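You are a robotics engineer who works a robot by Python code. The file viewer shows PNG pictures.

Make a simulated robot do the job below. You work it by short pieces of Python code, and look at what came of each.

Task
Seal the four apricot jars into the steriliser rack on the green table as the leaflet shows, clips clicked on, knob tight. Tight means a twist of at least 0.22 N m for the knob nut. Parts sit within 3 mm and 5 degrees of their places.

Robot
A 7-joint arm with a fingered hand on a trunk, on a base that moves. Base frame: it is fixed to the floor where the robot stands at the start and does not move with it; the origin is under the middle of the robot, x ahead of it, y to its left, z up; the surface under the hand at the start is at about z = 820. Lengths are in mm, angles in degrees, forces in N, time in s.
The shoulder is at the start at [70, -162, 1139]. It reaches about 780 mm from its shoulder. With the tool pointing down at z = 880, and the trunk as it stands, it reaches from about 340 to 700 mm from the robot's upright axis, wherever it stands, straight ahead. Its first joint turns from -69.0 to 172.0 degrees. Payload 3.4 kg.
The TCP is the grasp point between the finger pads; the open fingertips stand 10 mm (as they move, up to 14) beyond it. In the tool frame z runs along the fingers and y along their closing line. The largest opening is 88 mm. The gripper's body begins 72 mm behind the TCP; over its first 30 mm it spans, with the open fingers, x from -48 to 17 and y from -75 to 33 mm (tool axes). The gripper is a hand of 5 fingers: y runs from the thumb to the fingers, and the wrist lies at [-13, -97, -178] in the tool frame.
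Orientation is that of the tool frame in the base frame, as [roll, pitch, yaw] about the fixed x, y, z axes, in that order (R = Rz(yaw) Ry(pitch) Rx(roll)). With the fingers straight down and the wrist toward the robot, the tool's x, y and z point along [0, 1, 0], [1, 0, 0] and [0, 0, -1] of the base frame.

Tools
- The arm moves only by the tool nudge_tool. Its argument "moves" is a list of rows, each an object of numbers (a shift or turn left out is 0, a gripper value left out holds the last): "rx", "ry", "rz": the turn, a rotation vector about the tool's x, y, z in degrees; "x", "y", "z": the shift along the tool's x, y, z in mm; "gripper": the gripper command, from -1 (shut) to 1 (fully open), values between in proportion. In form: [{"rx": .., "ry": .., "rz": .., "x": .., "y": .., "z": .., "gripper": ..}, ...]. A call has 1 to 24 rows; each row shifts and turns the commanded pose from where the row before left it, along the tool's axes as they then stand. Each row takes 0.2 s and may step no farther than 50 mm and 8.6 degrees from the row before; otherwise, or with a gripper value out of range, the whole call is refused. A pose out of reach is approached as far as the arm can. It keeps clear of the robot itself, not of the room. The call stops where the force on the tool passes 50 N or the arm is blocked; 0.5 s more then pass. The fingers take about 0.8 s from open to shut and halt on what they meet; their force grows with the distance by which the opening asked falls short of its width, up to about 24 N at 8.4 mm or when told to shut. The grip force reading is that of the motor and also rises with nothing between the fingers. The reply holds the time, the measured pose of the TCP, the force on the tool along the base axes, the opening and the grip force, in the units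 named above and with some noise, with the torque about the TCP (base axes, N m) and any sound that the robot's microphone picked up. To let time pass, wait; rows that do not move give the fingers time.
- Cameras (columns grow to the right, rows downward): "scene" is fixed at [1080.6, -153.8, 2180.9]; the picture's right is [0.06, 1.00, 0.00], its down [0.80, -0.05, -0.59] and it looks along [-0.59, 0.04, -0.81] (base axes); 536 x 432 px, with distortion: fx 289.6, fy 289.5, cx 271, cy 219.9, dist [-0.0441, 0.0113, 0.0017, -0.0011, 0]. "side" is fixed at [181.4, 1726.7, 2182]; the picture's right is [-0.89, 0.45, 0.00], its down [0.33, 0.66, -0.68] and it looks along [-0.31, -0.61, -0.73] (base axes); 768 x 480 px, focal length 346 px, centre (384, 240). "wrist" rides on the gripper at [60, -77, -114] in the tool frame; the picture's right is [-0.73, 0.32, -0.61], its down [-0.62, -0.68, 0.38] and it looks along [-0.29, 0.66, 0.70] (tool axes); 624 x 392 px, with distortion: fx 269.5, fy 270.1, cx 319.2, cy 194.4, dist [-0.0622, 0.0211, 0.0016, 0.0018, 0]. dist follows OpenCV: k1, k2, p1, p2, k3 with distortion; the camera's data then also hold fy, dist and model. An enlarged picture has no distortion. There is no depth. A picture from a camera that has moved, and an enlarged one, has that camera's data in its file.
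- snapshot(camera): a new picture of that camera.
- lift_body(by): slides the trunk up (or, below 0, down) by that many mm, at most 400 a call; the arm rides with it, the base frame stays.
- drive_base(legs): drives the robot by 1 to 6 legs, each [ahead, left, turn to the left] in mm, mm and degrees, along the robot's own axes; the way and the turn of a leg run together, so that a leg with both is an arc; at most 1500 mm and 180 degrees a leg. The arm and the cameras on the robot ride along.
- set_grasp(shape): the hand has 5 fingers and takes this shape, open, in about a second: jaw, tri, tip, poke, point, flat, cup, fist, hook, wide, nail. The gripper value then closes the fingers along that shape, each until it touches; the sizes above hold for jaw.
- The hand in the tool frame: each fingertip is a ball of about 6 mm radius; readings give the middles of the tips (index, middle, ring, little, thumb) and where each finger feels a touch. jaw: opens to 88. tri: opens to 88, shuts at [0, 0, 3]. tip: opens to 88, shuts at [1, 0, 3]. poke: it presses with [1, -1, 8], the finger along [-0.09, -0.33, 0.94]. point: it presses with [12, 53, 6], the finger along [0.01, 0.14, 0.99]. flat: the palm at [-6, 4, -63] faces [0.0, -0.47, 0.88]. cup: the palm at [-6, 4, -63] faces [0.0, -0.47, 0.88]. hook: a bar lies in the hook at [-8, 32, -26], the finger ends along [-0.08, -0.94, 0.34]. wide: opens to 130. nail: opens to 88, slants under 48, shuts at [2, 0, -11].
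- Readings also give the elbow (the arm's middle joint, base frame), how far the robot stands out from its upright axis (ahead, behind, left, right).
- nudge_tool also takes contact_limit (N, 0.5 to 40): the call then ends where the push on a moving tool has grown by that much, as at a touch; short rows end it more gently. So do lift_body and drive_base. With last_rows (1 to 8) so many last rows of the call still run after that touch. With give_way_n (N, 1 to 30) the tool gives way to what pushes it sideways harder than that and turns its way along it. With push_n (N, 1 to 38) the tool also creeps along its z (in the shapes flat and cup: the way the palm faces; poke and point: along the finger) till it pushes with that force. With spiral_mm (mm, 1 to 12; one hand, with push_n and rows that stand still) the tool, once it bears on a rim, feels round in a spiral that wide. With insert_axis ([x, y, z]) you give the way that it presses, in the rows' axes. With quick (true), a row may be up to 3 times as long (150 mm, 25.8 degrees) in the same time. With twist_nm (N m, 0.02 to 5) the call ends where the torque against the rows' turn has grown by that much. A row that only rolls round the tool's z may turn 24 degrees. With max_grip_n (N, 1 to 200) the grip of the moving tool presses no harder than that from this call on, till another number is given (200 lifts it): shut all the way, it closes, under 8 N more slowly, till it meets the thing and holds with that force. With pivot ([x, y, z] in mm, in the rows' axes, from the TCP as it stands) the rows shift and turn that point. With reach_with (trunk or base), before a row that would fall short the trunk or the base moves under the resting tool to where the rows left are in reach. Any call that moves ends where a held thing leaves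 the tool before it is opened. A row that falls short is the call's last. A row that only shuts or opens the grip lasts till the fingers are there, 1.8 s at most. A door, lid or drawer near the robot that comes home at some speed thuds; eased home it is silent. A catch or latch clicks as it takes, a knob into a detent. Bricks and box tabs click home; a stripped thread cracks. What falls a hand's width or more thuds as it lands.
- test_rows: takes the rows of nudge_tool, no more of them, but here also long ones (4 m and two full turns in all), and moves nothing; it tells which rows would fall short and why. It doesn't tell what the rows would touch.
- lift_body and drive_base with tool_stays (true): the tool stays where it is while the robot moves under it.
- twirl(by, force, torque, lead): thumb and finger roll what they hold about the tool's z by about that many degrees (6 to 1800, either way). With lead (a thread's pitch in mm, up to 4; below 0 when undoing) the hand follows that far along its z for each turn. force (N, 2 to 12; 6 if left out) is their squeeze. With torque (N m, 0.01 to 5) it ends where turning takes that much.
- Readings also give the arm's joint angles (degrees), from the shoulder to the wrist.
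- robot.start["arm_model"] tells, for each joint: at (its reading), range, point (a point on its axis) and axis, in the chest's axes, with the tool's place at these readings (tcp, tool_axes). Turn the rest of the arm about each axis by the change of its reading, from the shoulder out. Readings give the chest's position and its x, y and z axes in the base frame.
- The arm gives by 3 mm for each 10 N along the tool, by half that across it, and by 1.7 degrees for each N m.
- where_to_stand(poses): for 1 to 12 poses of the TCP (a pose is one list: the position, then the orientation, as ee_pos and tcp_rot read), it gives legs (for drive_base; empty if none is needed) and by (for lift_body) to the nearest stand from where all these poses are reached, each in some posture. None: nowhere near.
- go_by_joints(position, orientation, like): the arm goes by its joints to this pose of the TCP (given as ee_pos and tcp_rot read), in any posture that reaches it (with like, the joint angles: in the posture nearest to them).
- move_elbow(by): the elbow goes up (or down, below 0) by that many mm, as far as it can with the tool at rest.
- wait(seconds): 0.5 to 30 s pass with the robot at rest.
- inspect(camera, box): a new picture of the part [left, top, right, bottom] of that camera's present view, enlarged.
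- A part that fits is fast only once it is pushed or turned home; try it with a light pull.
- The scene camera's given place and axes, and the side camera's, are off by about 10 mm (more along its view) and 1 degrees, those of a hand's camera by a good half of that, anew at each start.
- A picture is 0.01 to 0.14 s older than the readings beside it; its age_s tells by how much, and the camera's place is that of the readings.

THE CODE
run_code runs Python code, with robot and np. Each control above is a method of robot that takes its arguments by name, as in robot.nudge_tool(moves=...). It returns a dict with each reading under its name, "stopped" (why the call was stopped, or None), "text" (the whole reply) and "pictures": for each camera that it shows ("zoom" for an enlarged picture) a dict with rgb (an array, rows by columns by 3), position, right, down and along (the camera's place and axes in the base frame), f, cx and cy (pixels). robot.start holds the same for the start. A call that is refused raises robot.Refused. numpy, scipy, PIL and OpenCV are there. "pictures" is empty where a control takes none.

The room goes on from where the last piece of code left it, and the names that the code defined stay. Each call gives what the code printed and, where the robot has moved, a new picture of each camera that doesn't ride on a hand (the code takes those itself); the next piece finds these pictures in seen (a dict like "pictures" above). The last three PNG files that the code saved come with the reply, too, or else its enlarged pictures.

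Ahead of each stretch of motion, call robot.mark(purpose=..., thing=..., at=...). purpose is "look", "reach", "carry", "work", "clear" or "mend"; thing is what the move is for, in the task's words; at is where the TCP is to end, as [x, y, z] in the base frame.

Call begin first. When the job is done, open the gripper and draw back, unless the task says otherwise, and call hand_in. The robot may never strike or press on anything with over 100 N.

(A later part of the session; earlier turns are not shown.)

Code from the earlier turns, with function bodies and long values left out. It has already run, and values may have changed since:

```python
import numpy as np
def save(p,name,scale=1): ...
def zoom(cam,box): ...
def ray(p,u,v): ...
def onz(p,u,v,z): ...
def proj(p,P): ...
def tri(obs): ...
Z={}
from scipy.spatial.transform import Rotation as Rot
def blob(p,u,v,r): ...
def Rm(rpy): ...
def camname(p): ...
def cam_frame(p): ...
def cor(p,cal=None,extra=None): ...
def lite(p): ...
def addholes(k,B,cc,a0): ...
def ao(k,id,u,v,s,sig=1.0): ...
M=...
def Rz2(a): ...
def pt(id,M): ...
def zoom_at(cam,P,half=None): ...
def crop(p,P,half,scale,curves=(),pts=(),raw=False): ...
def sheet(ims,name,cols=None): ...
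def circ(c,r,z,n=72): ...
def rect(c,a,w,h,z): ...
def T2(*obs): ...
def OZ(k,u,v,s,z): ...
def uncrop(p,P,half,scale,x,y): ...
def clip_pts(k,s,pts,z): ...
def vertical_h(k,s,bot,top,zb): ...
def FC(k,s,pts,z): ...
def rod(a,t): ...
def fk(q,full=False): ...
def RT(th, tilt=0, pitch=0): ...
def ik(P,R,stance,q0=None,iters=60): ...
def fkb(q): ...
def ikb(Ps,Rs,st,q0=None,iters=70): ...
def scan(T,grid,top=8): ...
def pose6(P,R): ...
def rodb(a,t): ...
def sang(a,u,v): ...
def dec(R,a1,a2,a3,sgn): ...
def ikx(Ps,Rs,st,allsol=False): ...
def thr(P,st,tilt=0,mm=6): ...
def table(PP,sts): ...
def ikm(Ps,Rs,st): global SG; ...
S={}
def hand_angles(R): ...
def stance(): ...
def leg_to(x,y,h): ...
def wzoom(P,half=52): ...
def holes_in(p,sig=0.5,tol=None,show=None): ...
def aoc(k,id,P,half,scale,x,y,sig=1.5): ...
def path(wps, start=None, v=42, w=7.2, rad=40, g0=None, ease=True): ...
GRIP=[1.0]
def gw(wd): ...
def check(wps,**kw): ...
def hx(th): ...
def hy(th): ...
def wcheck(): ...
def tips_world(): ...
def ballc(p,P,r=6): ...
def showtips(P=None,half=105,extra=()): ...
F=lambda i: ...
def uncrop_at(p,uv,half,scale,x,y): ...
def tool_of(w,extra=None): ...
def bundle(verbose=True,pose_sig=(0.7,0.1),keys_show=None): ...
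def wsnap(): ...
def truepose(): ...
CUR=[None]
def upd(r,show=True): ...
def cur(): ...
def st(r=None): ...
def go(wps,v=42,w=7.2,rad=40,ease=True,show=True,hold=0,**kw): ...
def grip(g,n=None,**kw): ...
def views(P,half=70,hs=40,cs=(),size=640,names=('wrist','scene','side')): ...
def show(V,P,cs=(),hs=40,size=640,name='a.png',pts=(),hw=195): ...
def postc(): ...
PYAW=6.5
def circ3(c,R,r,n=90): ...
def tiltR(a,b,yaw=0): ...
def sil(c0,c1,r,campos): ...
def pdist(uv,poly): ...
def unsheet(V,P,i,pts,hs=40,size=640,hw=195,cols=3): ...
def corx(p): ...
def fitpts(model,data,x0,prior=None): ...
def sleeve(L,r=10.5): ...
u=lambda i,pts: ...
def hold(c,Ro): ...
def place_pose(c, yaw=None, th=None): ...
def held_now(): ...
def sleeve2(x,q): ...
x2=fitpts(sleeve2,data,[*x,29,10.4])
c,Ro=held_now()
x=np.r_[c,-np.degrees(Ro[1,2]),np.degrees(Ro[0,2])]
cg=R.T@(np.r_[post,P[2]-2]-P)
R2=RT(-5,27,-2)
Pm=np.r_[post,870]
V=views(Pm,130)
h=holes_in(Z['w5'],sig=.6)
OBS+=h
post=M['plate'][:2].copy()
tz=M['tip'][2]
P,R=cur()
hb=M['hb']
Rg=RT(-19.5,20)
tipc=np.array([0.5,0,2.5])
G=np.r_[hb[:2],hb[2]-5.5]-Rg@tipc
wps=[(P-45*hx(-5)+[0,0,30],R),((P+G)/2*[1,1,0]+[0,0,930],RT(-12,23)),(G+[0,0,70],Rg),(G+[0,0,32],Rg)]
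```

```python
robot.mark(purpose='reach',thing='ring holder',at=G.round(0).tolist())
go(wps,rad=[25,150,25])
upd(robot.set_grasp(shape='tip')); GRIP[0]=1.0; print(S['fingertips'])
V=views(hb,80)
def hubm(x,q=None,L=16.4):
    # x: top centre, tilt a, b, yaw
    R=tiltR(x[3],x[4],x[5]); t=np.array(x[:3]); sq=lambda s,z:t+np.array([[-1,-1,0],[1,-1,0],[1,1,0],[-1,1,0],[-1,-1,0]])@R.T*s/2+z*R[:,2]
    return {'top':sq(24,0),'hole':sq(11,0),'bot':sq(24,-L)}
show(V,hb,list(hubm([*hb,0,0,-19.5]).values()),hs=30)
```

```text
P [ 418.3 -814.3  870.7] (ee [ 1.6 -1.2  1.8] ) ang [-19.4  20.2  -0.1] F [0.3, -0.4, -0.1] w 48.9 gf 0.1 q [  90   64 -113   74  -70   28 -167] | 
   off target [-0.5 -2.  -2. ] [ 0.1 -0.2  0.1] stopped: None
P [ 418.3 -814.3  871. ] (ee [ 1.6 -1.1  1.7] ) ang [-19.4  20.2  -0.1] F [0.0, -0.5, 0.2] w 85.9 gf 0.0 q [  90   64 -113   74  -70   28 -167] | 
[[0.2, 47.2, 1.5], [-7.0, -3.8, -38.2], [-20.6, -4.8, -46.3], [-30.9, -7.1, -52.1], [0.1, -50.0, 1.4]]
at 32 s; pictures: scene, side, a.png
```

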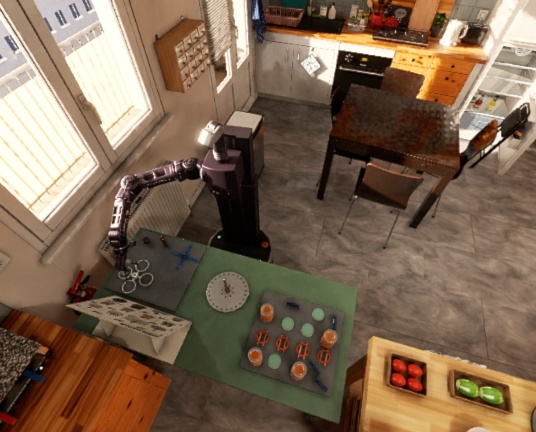

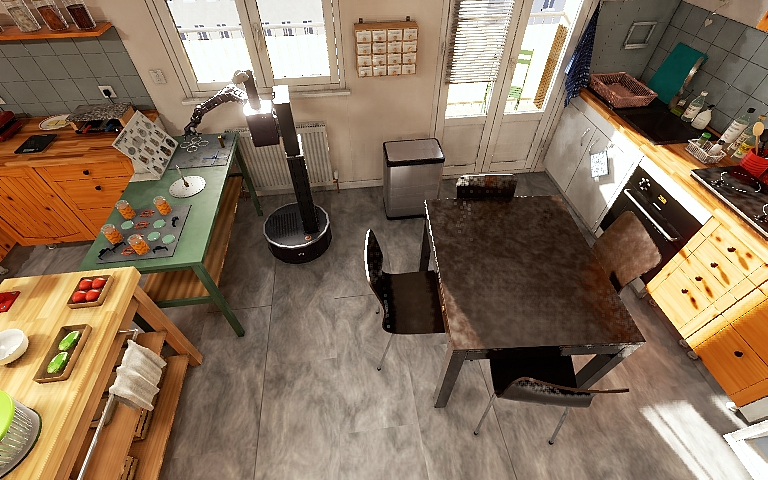

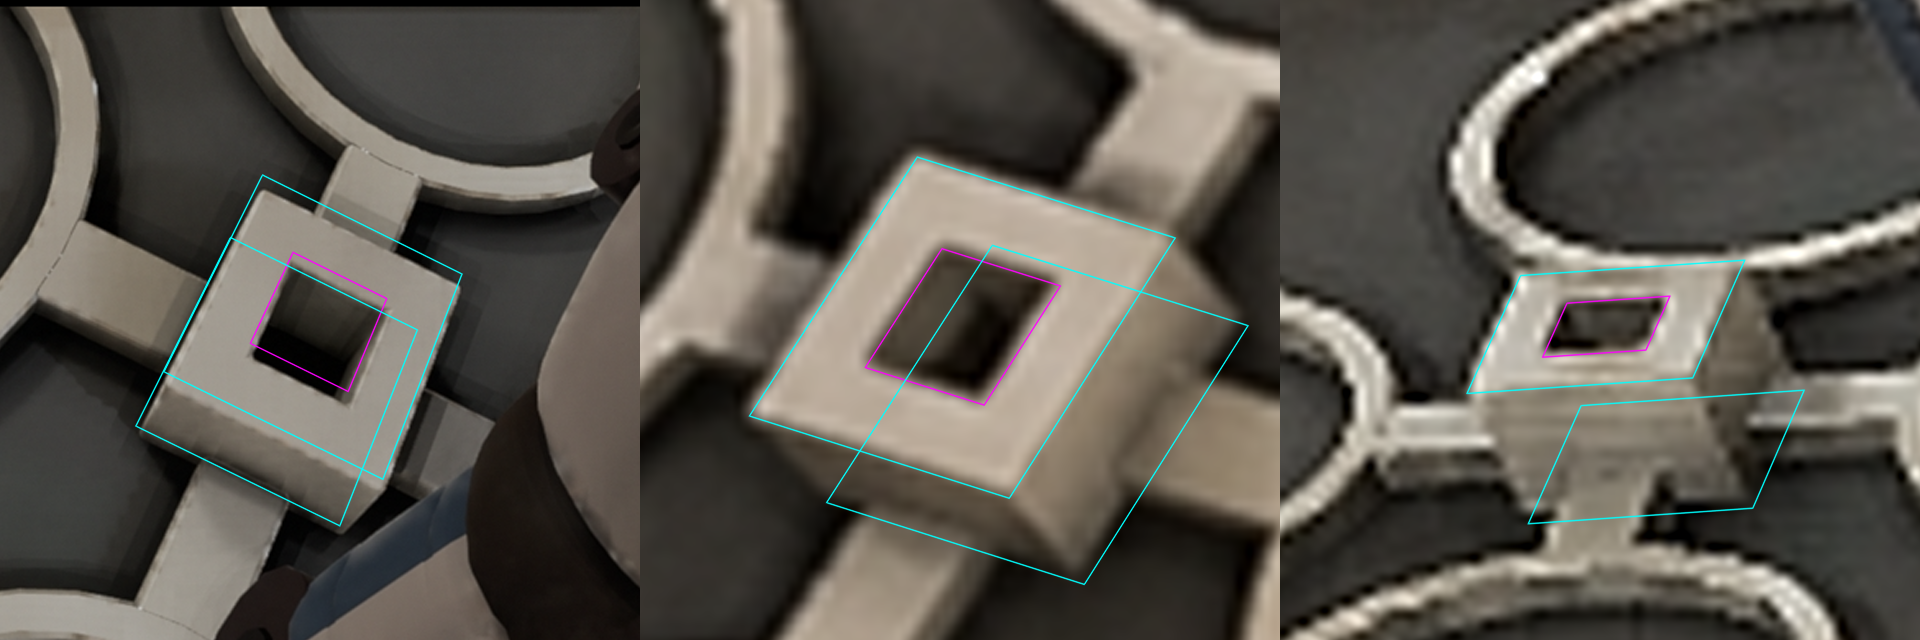

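```python
OBS.append((lite(V[0]),('P','hb'),*unsheet(V,hb,0,[(321,334)],hs=30)[0],1.5))
bundle(keys_show=['plate','hb']); hb=M['hb']; CUR[0]=truepose(); print(cur()[0])
G=np.r_[hb[:2],hb[2]-5.5]-Rg@tipc
go([(G+[0,0,16],Rg,gw(42)),(G,Rg)],v=12,rad=5,hold=1)
print(S['fingertips'])
V=views(hb,90); T=tips_world()[[0,4]]
show(V,hb,lambda z:list(hubm([*hb,0,0,-19.5]).values())[:2]+[ballc(z,t) for t in T],hs=40)
```

```text
scene [  0.91  -7.83 -17.69  -0.22  -0.37  -1.34] [2.54 2.8  2.16 0.1  0.1  0.07]
side [-1.37  2.01 -2.48 -0.29 -0.17  0.08] [3.32 2.68 3.57 0.05 0.07 0.07]
wrist [ 3.4  -4.42 -5.54 -0.26 -0.06  0.2 ] [0.48 0.49 0.89 0.08 0.08 0.08]
plate [ 515.06 -334.43  828.86  -16.07   91.97   29.98] [0.69 0.6  0.86 0.08 0.13 0.06]
hb [ 418.74 -811.22  843.83] [0.72 0.75 0.92]
[[ 0.14 -0.01  0.33 -0.01 -0.02 -0.  ]
 [ 0.15 -0.11  0.04 -0.02 -0.02 -0.03]
 [-0.19 -0.35 -0.34  0.05 -0.01 -0.02]
 [-0.18  0.29 -0.65 -0.01  0.06  0.  ]
 [-0.28  0.12  0.42  0.02  0.01 -0.01]
 [-0.2  -0.11 -0.09 -0.02  0.01  0.02]
 [ 0.61  0.15  0.2   0.01 -0.04  0.01]]
[ 419.00566282 -814.08175019  871.20277332]
P [ 420.2 -810.7  843.7] (ee [ 1.7 -0.5 -0.1] ) ang [-19.4  20.1  -0.2] F [-0.4, 0.0, 1.0] w 41.2 gf 0.0 q [  88   62 -116   72  -66   23 -170] | touch: [-, -, -, -, [-4.7, -29.9, 8.6]]
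   off target [1.9 1.8 3.2] [ 0.  -0.3  0.1] stopped: None
[[-0.3, 26.1, 3.5], [-7.6, -2.6, -40.0], [-20.6, -5.6, -46.9], [-30.9, -7.1, -52.1], [0.0, -28.6, 2.9]]
at 34 s; pictures: scene, side, a.png
```

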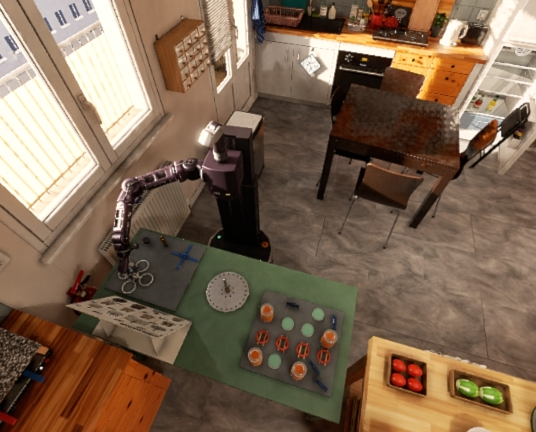

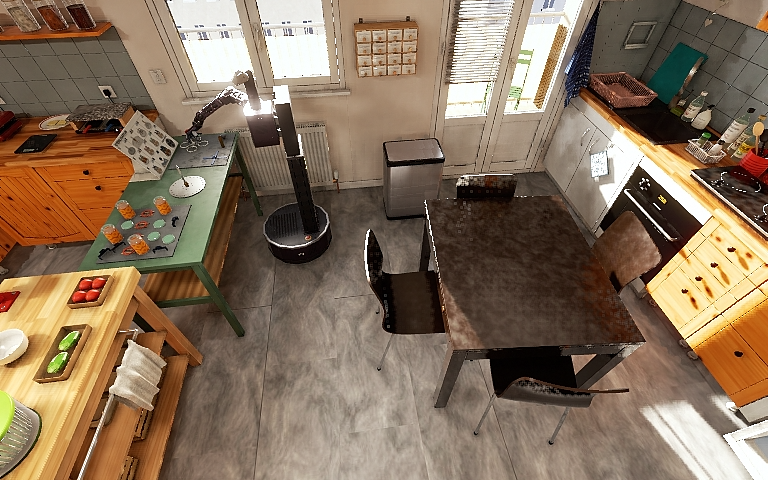

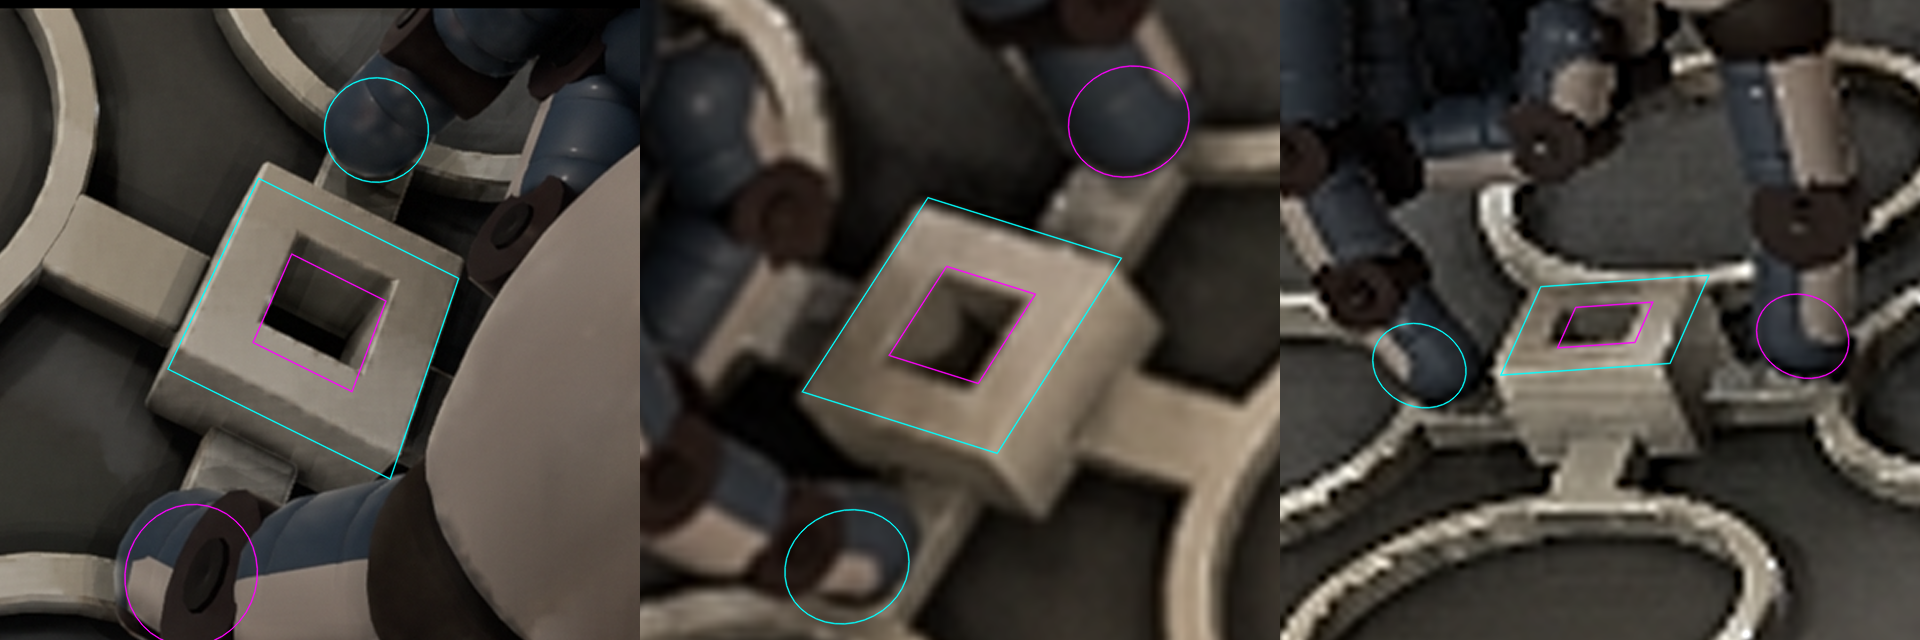

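```python
grip(-1,14)
P0,R0=cur()
V=views(hb,90); T=tips_world()[[0,4]]
ims=show(V,hb,lambda z:[ballc(z,t) for t in T],hs=40,name=None)
robot.mark(purpose='carry',thing='ring holder',at=[*post.round(0),870])
go([(P0+[0,0,45],R0)],v=15)
Pm=cur()[0]; V=views(Pm,90); T=tips_world()[[0,4]]
ims+=show(V,Pm,lambda z:[ballc(z,t) for t in T],hs=40,name=None); sheet(ims,'a.png',3)
```

```text
P [ 420.2 -810.7  843.4] (ee [ 1.8 -0.4 -0.3] ) ang [-19.3  20.1  -0.3] F [0.9, -0.6, 2.2] w 34.2 gf 0.0 q [  88   62 -116   72  -66   23 -170] | mean force: [-0.15, -0.03, 1.13] | touch: [[-3.2, 21.3, 9.3], -, -, -, -]
   tips [[-0.4, 20.8, 3.0], [-7.6, -2.6, -40.0], [0.0, -28.6, 2.9]]
P [ 420.5 -810.7  888.5] (ee [ 0.7 -1.6 -0.1] ) ang [-19.5  20.1  -0.2] F [0.5, -1.2, 0.0] w 0.0 gf 1.4 q [  96   64 -117   76  -71   29 -165] | 
   off target [ 0.3 -0.   0.1] [ 0.1  0.1 -0.2] stopped: None
at 36 s; pictures: scene, side, a.png
```

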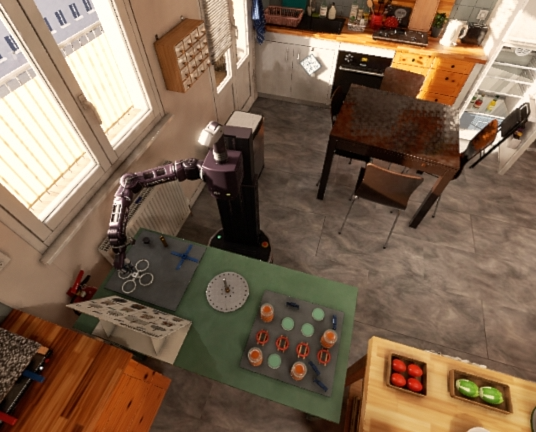

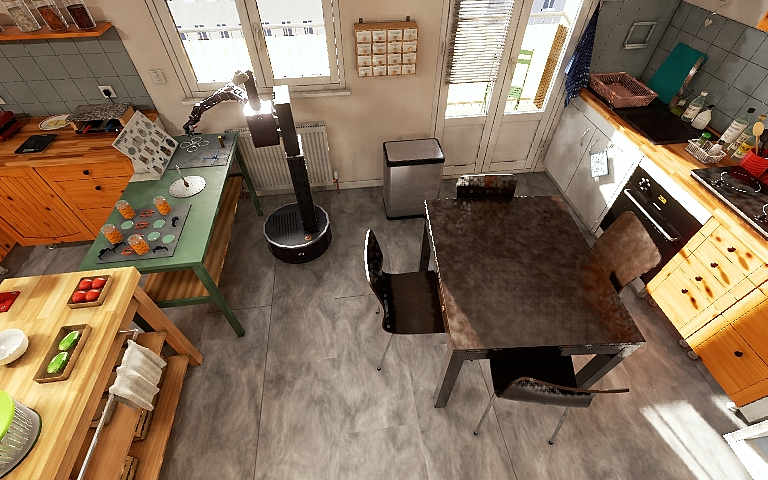

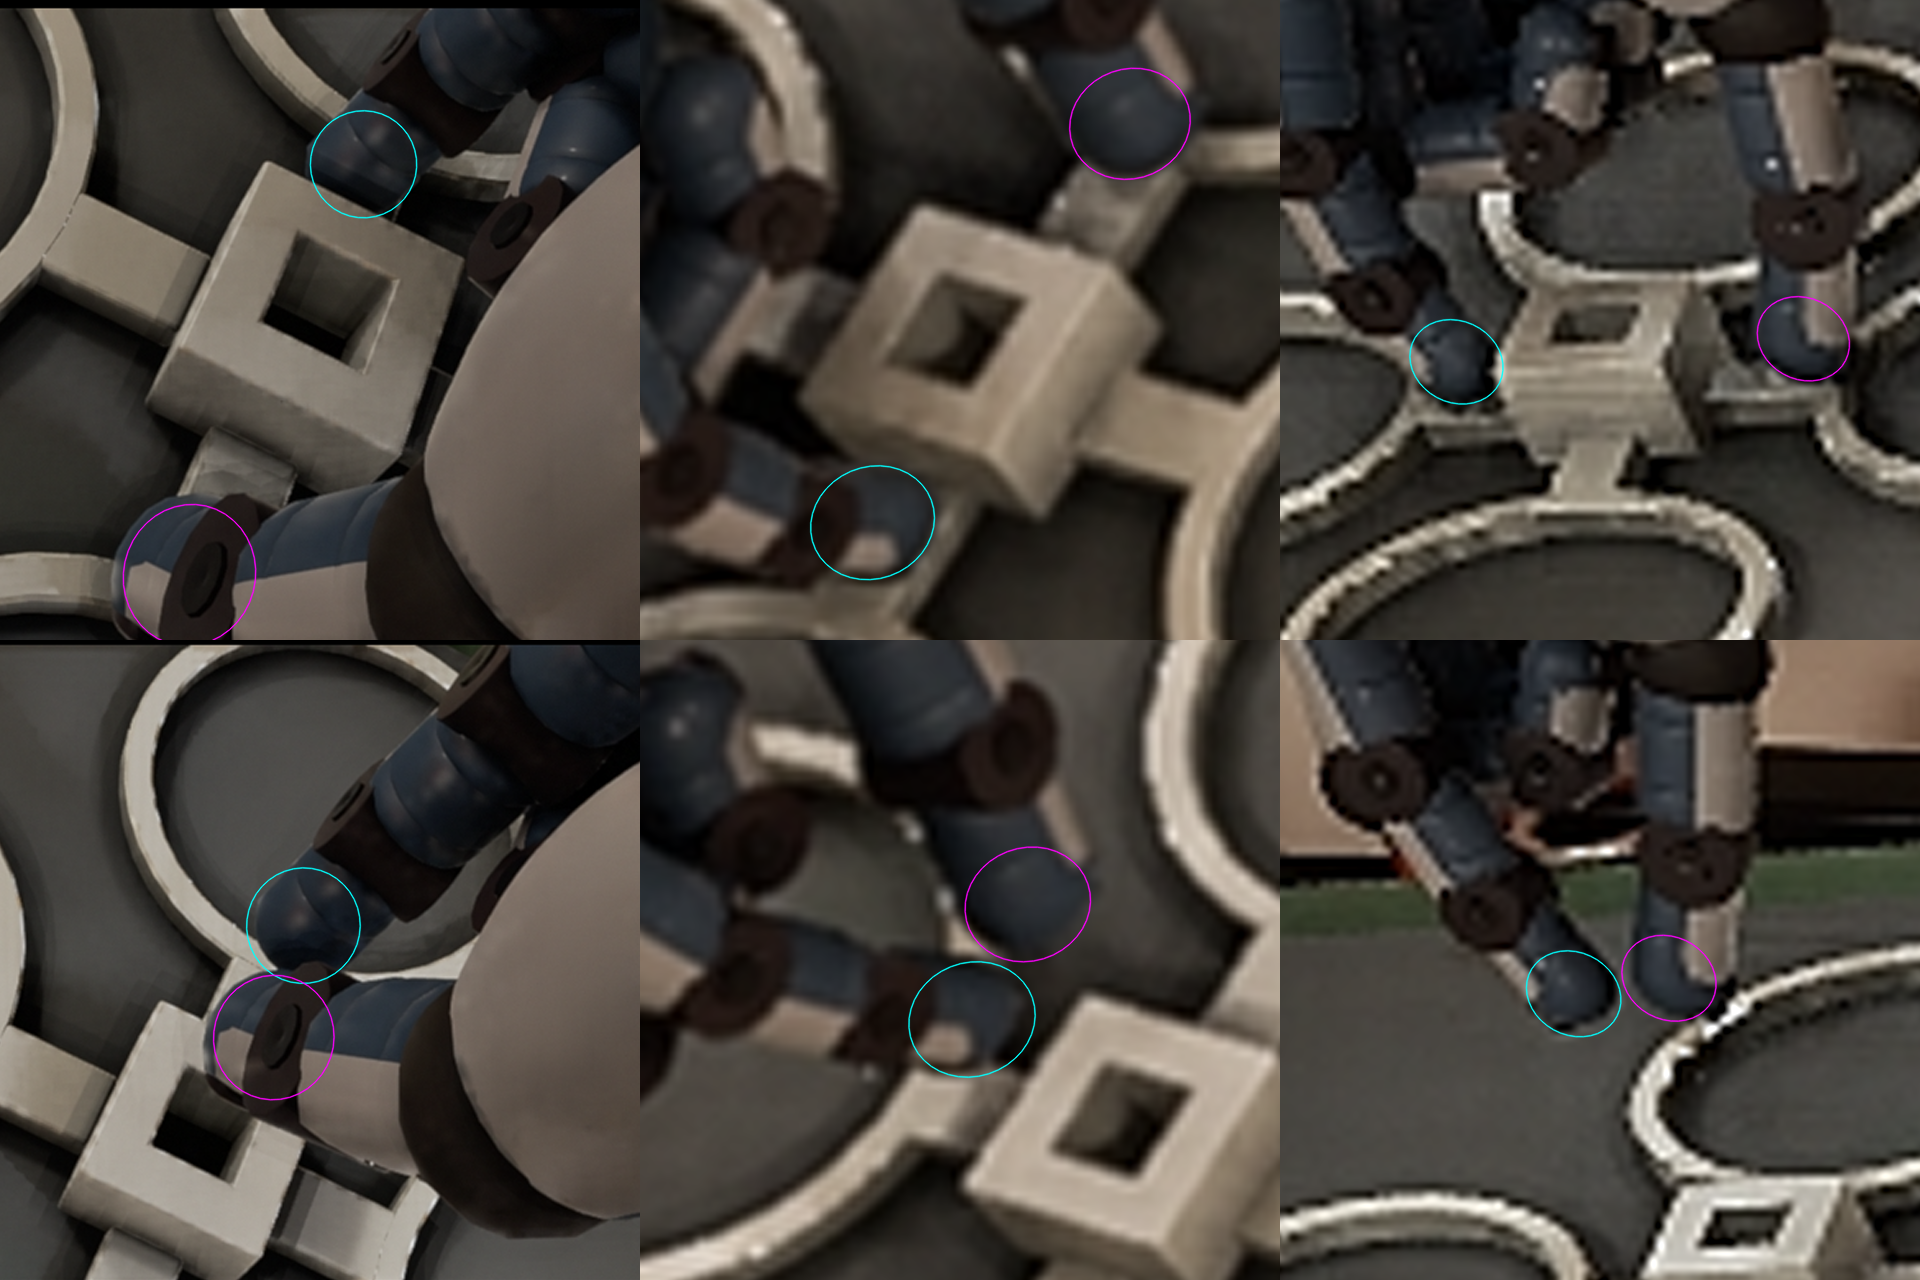

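```python
u=lambda i,pts:unsheet(V,Pm,i,pts)
data=[(V[0],'hole',u(0,[(186,427),(168,462),(153,497),(190,517),(225,536),(240,500)])),(V[0],'top',u(0,[(160,363),(120,445),(80,528),(170,575),(265,620),(285,560),(303,502)])),
(V[1],'top',u(1,[(1087,356),(1030,447),(968,542),(1070,573),(1172,605),(1230,500),(1180,385)])),(V[2],'top',u(2,[(1687,549),(1770,543),(1843,538),(1665,590),(1822,590)]))]
xh=fitpts(lambda x,q:hubm([*x[:3],0,0,x[3]]),data,[*hb,-19.5]); hb=xh[:3]
G=np.r_[hb[:2],0]-Rg@np.array([0,0,3.]); G[2]=844.6; print(G,cur()[0])
robot.mark(purpose='mend',thing='ring holder',at=G.round(0).tolist())
go([(G+[0,0,22],Rg,gw(32)),(G,Rg)],v=10,rad=5,hold=1); print(S['fingertips'])
V=views(hb,90); T=tips_world()[[0,4]]; print(T)
show(V,hb,lambda z:list(hubm([*hb,0,0,xh[3]]).values())[:2]+[ballc(z,t) for t in T],hs=40)
```

```text
fit [ 418.42 -810.13  844.94  -18.67] sd [0.17 0.13 0.28 0.73] rms 1.54
[ 418.07906451 -811.09580585  844.6       ] [ 420.51418279 -810.67147835  888.49436512]
P [ 418.  -810.2  843.9] (ee [ 1.2 -1.9  0.9] ) ang [-19.3  19.6   0.1] F [0.6, -0.4, -0.5] w 31.9 gf 0.1 q [  88   63 -115   73  -69   24 -168] | 
   off target [-0.   0.9 -0.7] [-0.3  0.2  0.2] stopped: None
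[[-0.6, 22.1, 3.1], [-7.1, -2.8, -38.8], [-21.2, -6.5, -46.3], [-30.7, -7.2, -51.5], [0.5, -22.6, 2.4]]
[[ 439.059511   -817.08247137  840.76504497]
 [ 397.1389698  -801.55092643  841.87379983]]
at 38 s; pictures: scene, side, a.png
```

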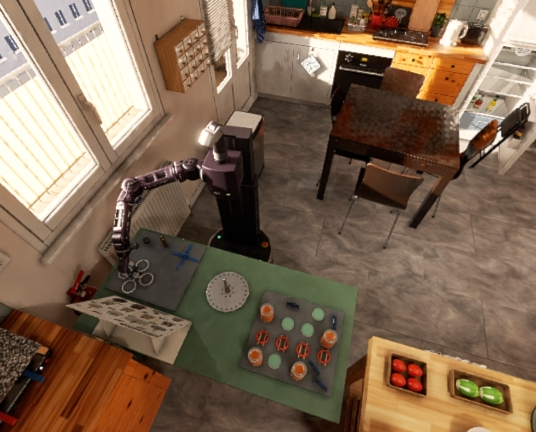

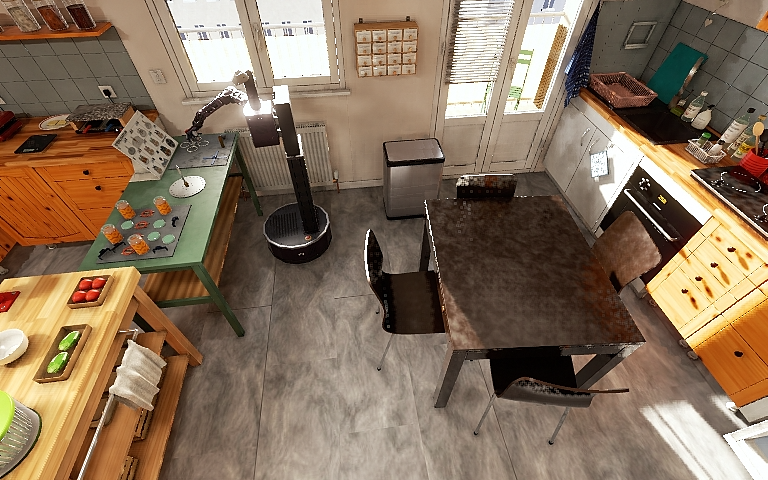

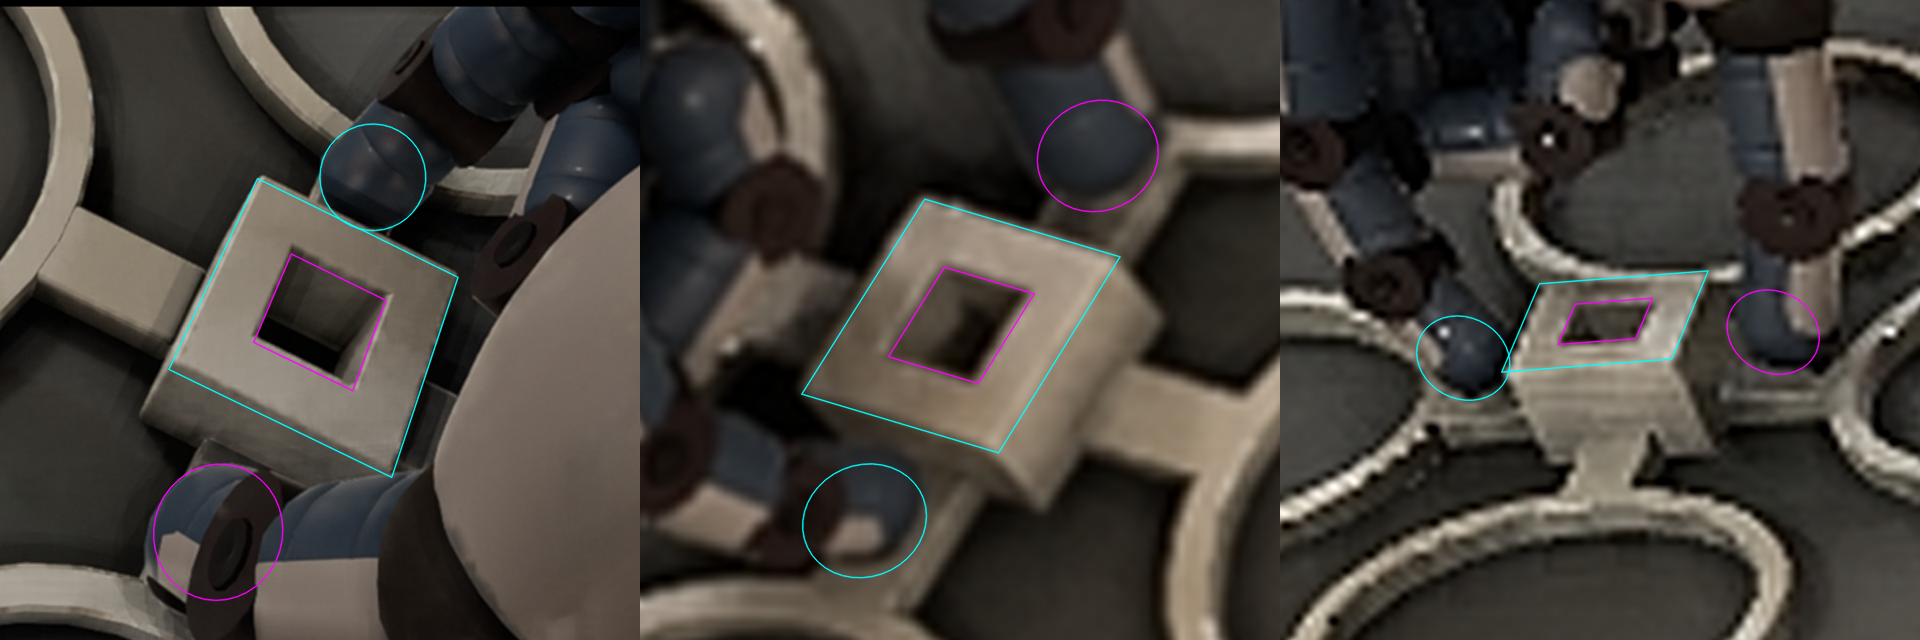

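```python
grip(-1,14)
V=views(hb,90); T=tips_world()[[0,4]]; print(T)
show(V,hb,lambda z:list(hubm([*hb,0,0,xh[3]]).values())[:2]+[ballc(z,t) for t in T],hs=40)
```

```text
P [ 418.1 -810.4  843.7] (ee [ 1.1 -1.8  0.9] ) ang [-19.3  19.6   0.1] F [-0.9, 0.6, 0.2] w 22.0 gf 13.7 q [  88   63 -115   73  -69   24 -168] | mean force: [-0.08, 0.07, -0.04] | touch: [[-0.4, 14.4, 2.1], -, -, -, [-0.1, -9.9, 2.1]]
   tips [[-0.1, 17.3, 3.6], [-7.1, -3.3, -42.0], [-0.3, -14.0, 1.7]]
[[ 434.79334382 -815.05042594  840.26208229]
 [ 404.98581448 -805.47584345  842.04493518]]
at 39 s; pictures: scene, side, a.png
```

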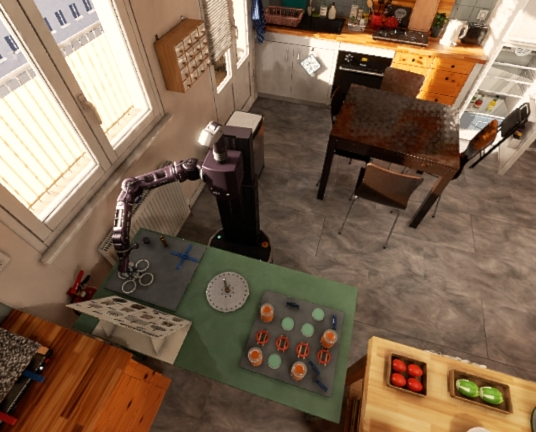

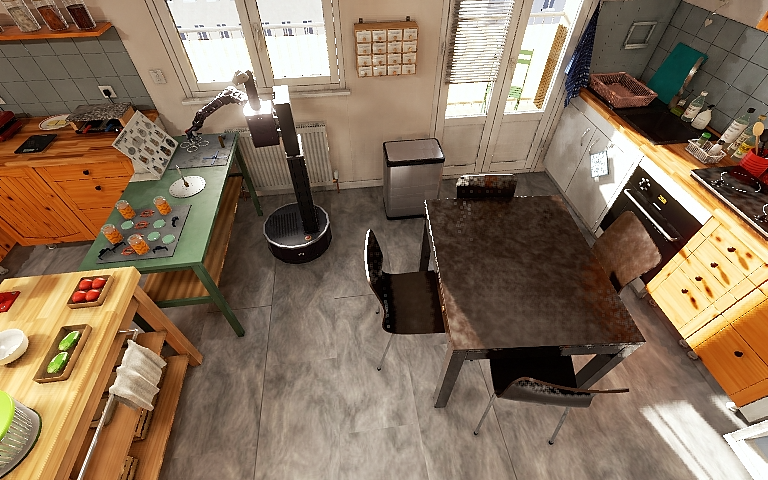

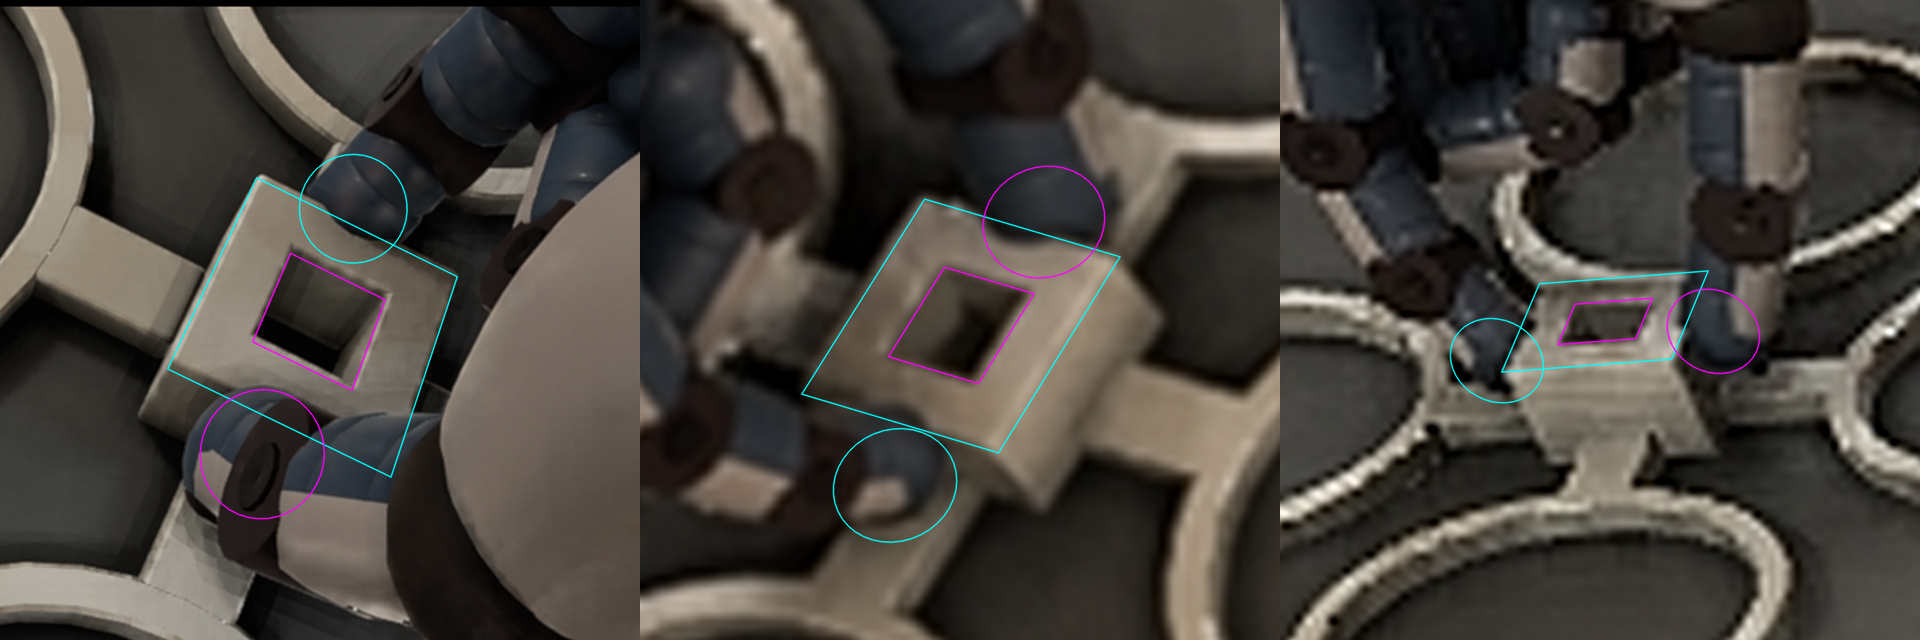

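```python
hold(hb,tiltR(0,0,xh[3])); P0,R0=cur()
H,Rp=place_pose([*post,tz+16+9],yaw=PYAW)
robot.mark(purpose='carry',thing='ring holder',at=[*post.round(0),874])
wps=[(P0+[0,0,70],R0),(P0*.6+H*.4+[0,0,1030-(P0[2]*.6+H[2]*.4)],RT(-9,19.6)),(H+[0,0,22],Rp),(H,Rp)]
go(wps,v=32,rad=[40,120,18],hold=1)
c,Ro=held_now(); print(c.round(2),Ro.round(3))
def holder(x,q=None):
    d=hubm(x,L=16); R=tiltR(x[3],x[4],x[5]); t=np.array(x[:3])
    for i in range(4):
        c=t-11*R[:,2]+62*(np.cos(i*np.pi/2)*R[:,0]+np.sin(i*np.pi/2)*R[:,1]); d['o%d'%i]=circ3(c,R,35.5); d['i%d'%i]=circ3(c,R,30.5)
    return d
def xof(c,Ro):
    a=np.cross([0,0,1],Ro[:,2]); s=np.linalg.norm(a); rv=a/max(s,1e-9)*np.degrees(np.arcsin(s)); D=Rot.from_rotvec(rv,degrees=True).as_matrix().T@Ro
    return np.r_[c,rv[:2],np.degrees(np.arctan2(D[1,0],D[0,0]))]
x=xof(c,Ro); Pm=c-[0,0,10]; V=views(Pm,90)
ims=show(V,Pm,list(hubm(x,L=16).values())+postc(),hs=40,name=None)
ims+=show([wzoom(Pm,300)]+V[1:],Pm,list(holder(x).values())[3:],hs=140,hw=220,name=None); sheet(ims,'a.png',3)
```

```text
in hand [ 0.73  0.21 -1.04] [ 0.336 -0.002 -0.942]
P [ 515.1 -336.7 1005.1] (ee [ 0.1  0.1 -0.6] ) ang [ 6.  19.7  0.2] F [-0.4, -0.6, -2.2] w 21.3 gf 13.7 q [ 108   10 -112   82  -92   38 -113] | touch: [[-0.1, 13.7, 3.4], -, -, -, [0.6, -10.0, 1.9]]
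   off target [ 0.2 -1.9  1. ] [0.1 0.1 0.1] stopped: None
[ 515.3  -336.3  1006.34] [[ 0.993 -0.116  0.002]
 [ 0.116  0.993 -0.001]
 [-0.002  0.001  1.   ]]
at 44 s; pictures: scene, side, a.png
```

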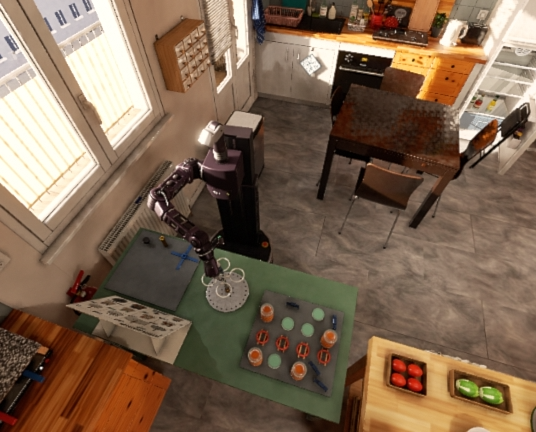

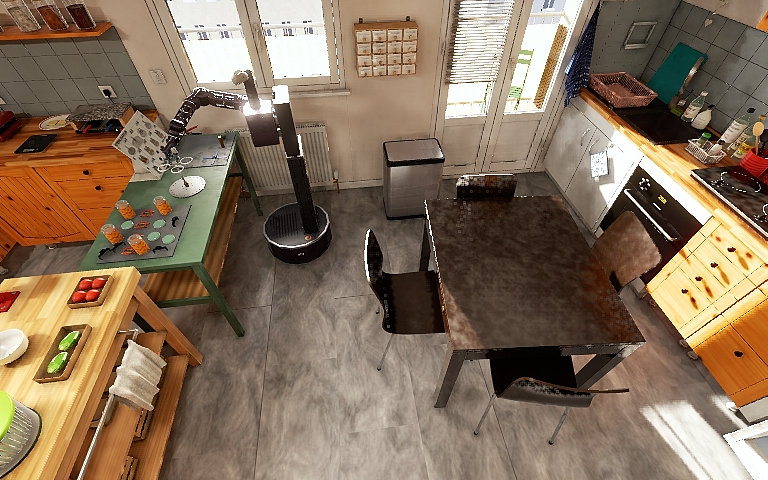

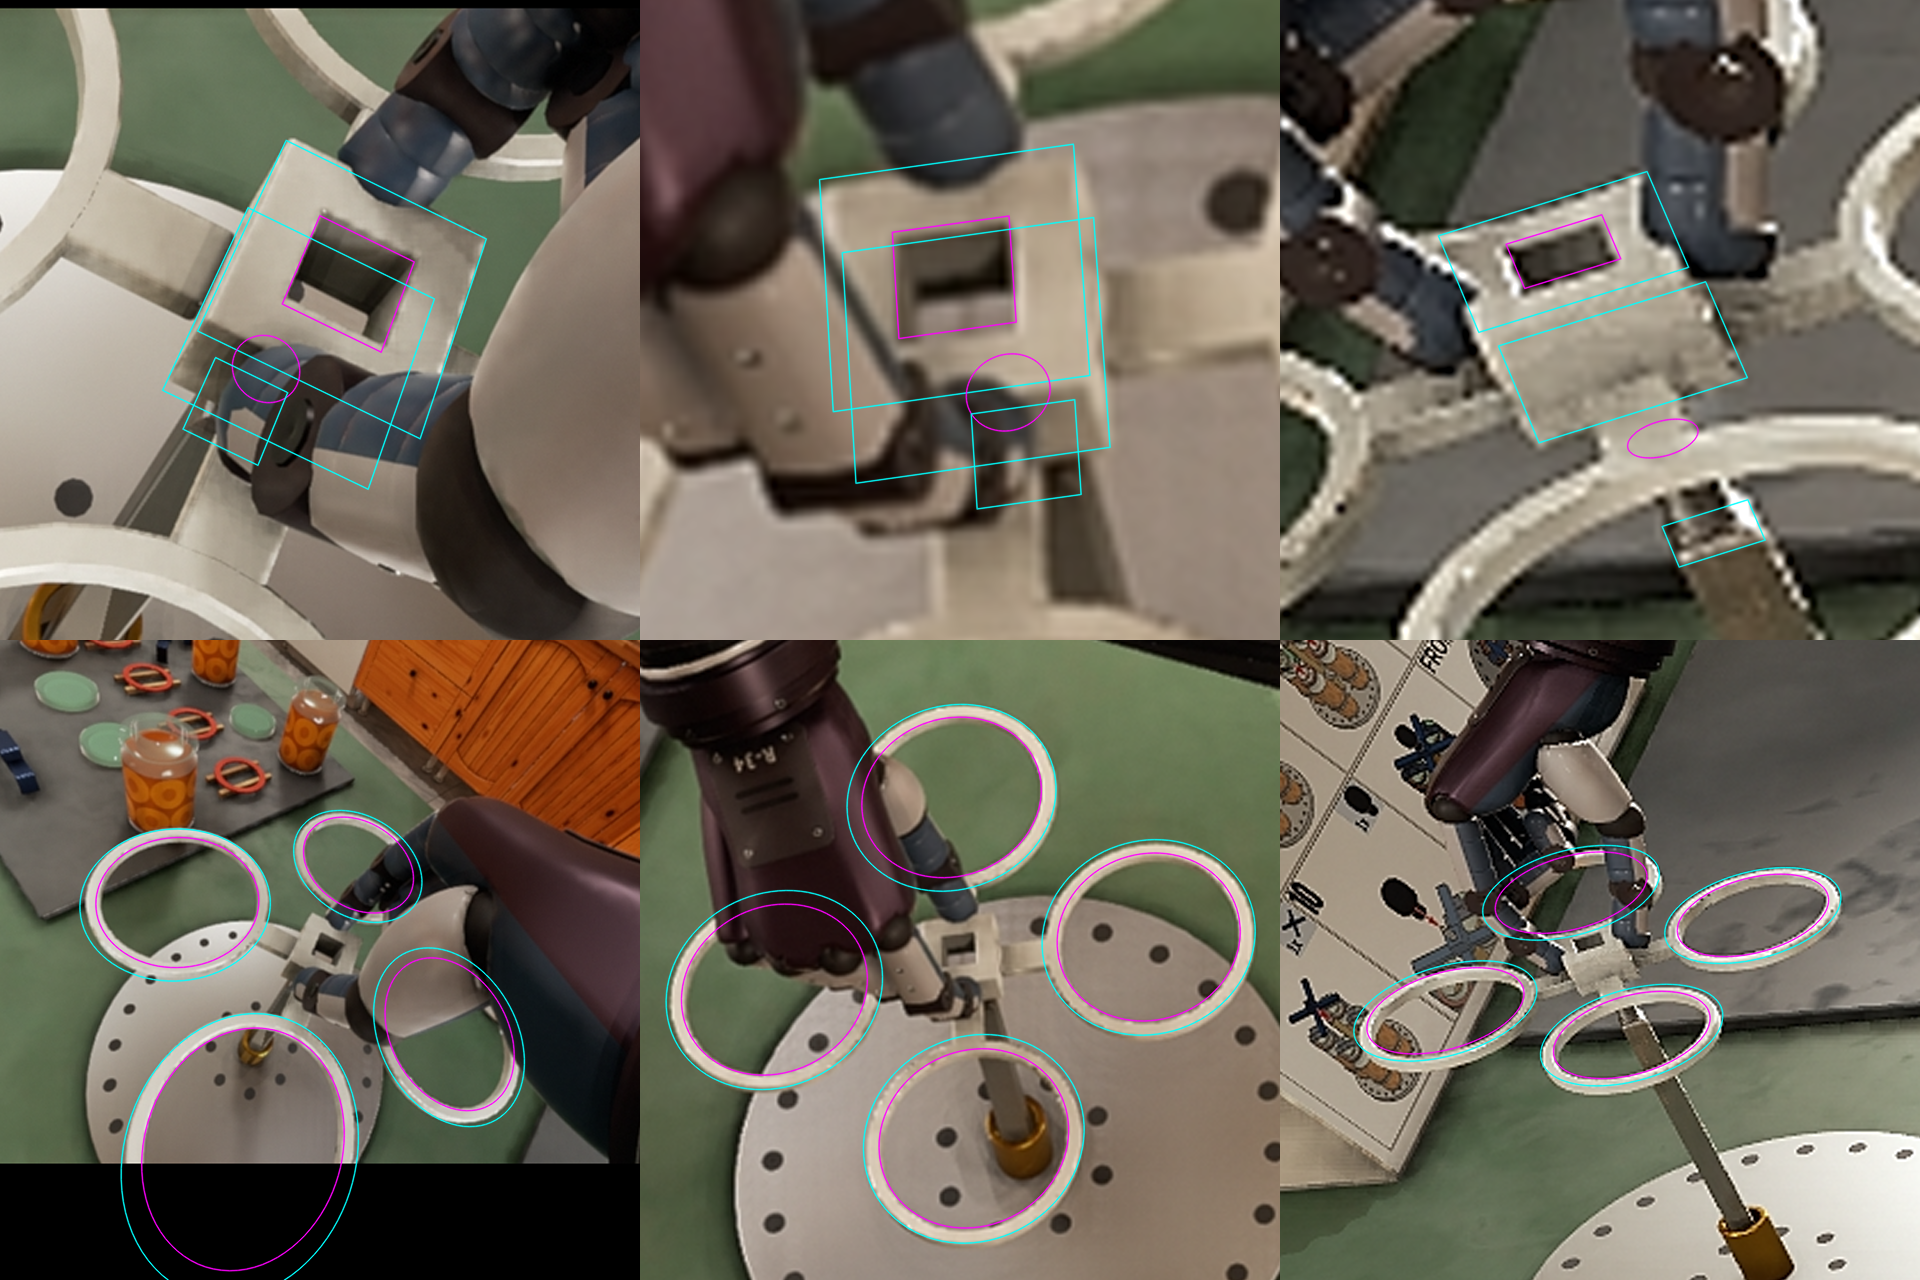

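```python
go([place_pose([*post,tz+16+3],yaw=PYAW)],v=5,hold=1)
c,Ro=held_now(); print(xof(c,Ro).round(2),post)
if np.linalg.norm(c[:2]-post)<1.0:
    go([place_pose([*post,tz+16-2],yaw=PYAW),place_pose([*post,tz-34],yaw=PYAW)],v=4,rad=1,contact_limit=4)
    c,Ro=held_now(); print(xof(c,Ro).round(2))
x=xof(c,Ro); Pm=c; V=views(Pm,110)
show(V,Pm,list(hubm(x,L=16).values())[:2]+postc(),hs=60)
```

```text
P [ 515.  -335.1  997.7] (ee [1.1 0.5 0. ] ) ang [ 6.  19.8  0.2] F [0.3, -1.0, -2.5] w 21.3 gf 14.8 q [ 108   10 -112   82  -93   38 -112] | touch: [[0.8, 14.0, 2.6], -, -, -, [0.8, -9.8, 1.8]]
   off target [ 0.1 -0.3 -0.4] [0.1 0.1 0.1] stopped: None
[ 515.2  -334.7   998.9     0.11    0.1     6.63] [ 515.06672012 -334.37742079]
P [ 514.9 -333.9  983.7] (ee [ 1.  -1.2 -0.6] ) ang [ 5.5 19.7 -0.2] F [1.3, -0.4, 0.0] w 21.7 gf 14.0 q [ 106   10 -114   82  -97   36 -109] | touch: [[2.0, 13.8, 3.1], -, -, -, [0.2, -10.0, 1.9]] | stopped in row 7: the force on the tool changed by as much as was asked; the commanded pose now lies on the row's line, as far along as the tool got
   off target [-0.   0.9 38.6] [ 0.1 -0.3 -0.4] stopped: stopped in row 7: the force on the tool changed by as much as was asked; the commanded pose now lies on the row's line, as far along as the tool got
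[ 515.03 -333.52  984.96    0.15   -0.32    6.12]
at 46 s; pictures: scene, side, a.png
```

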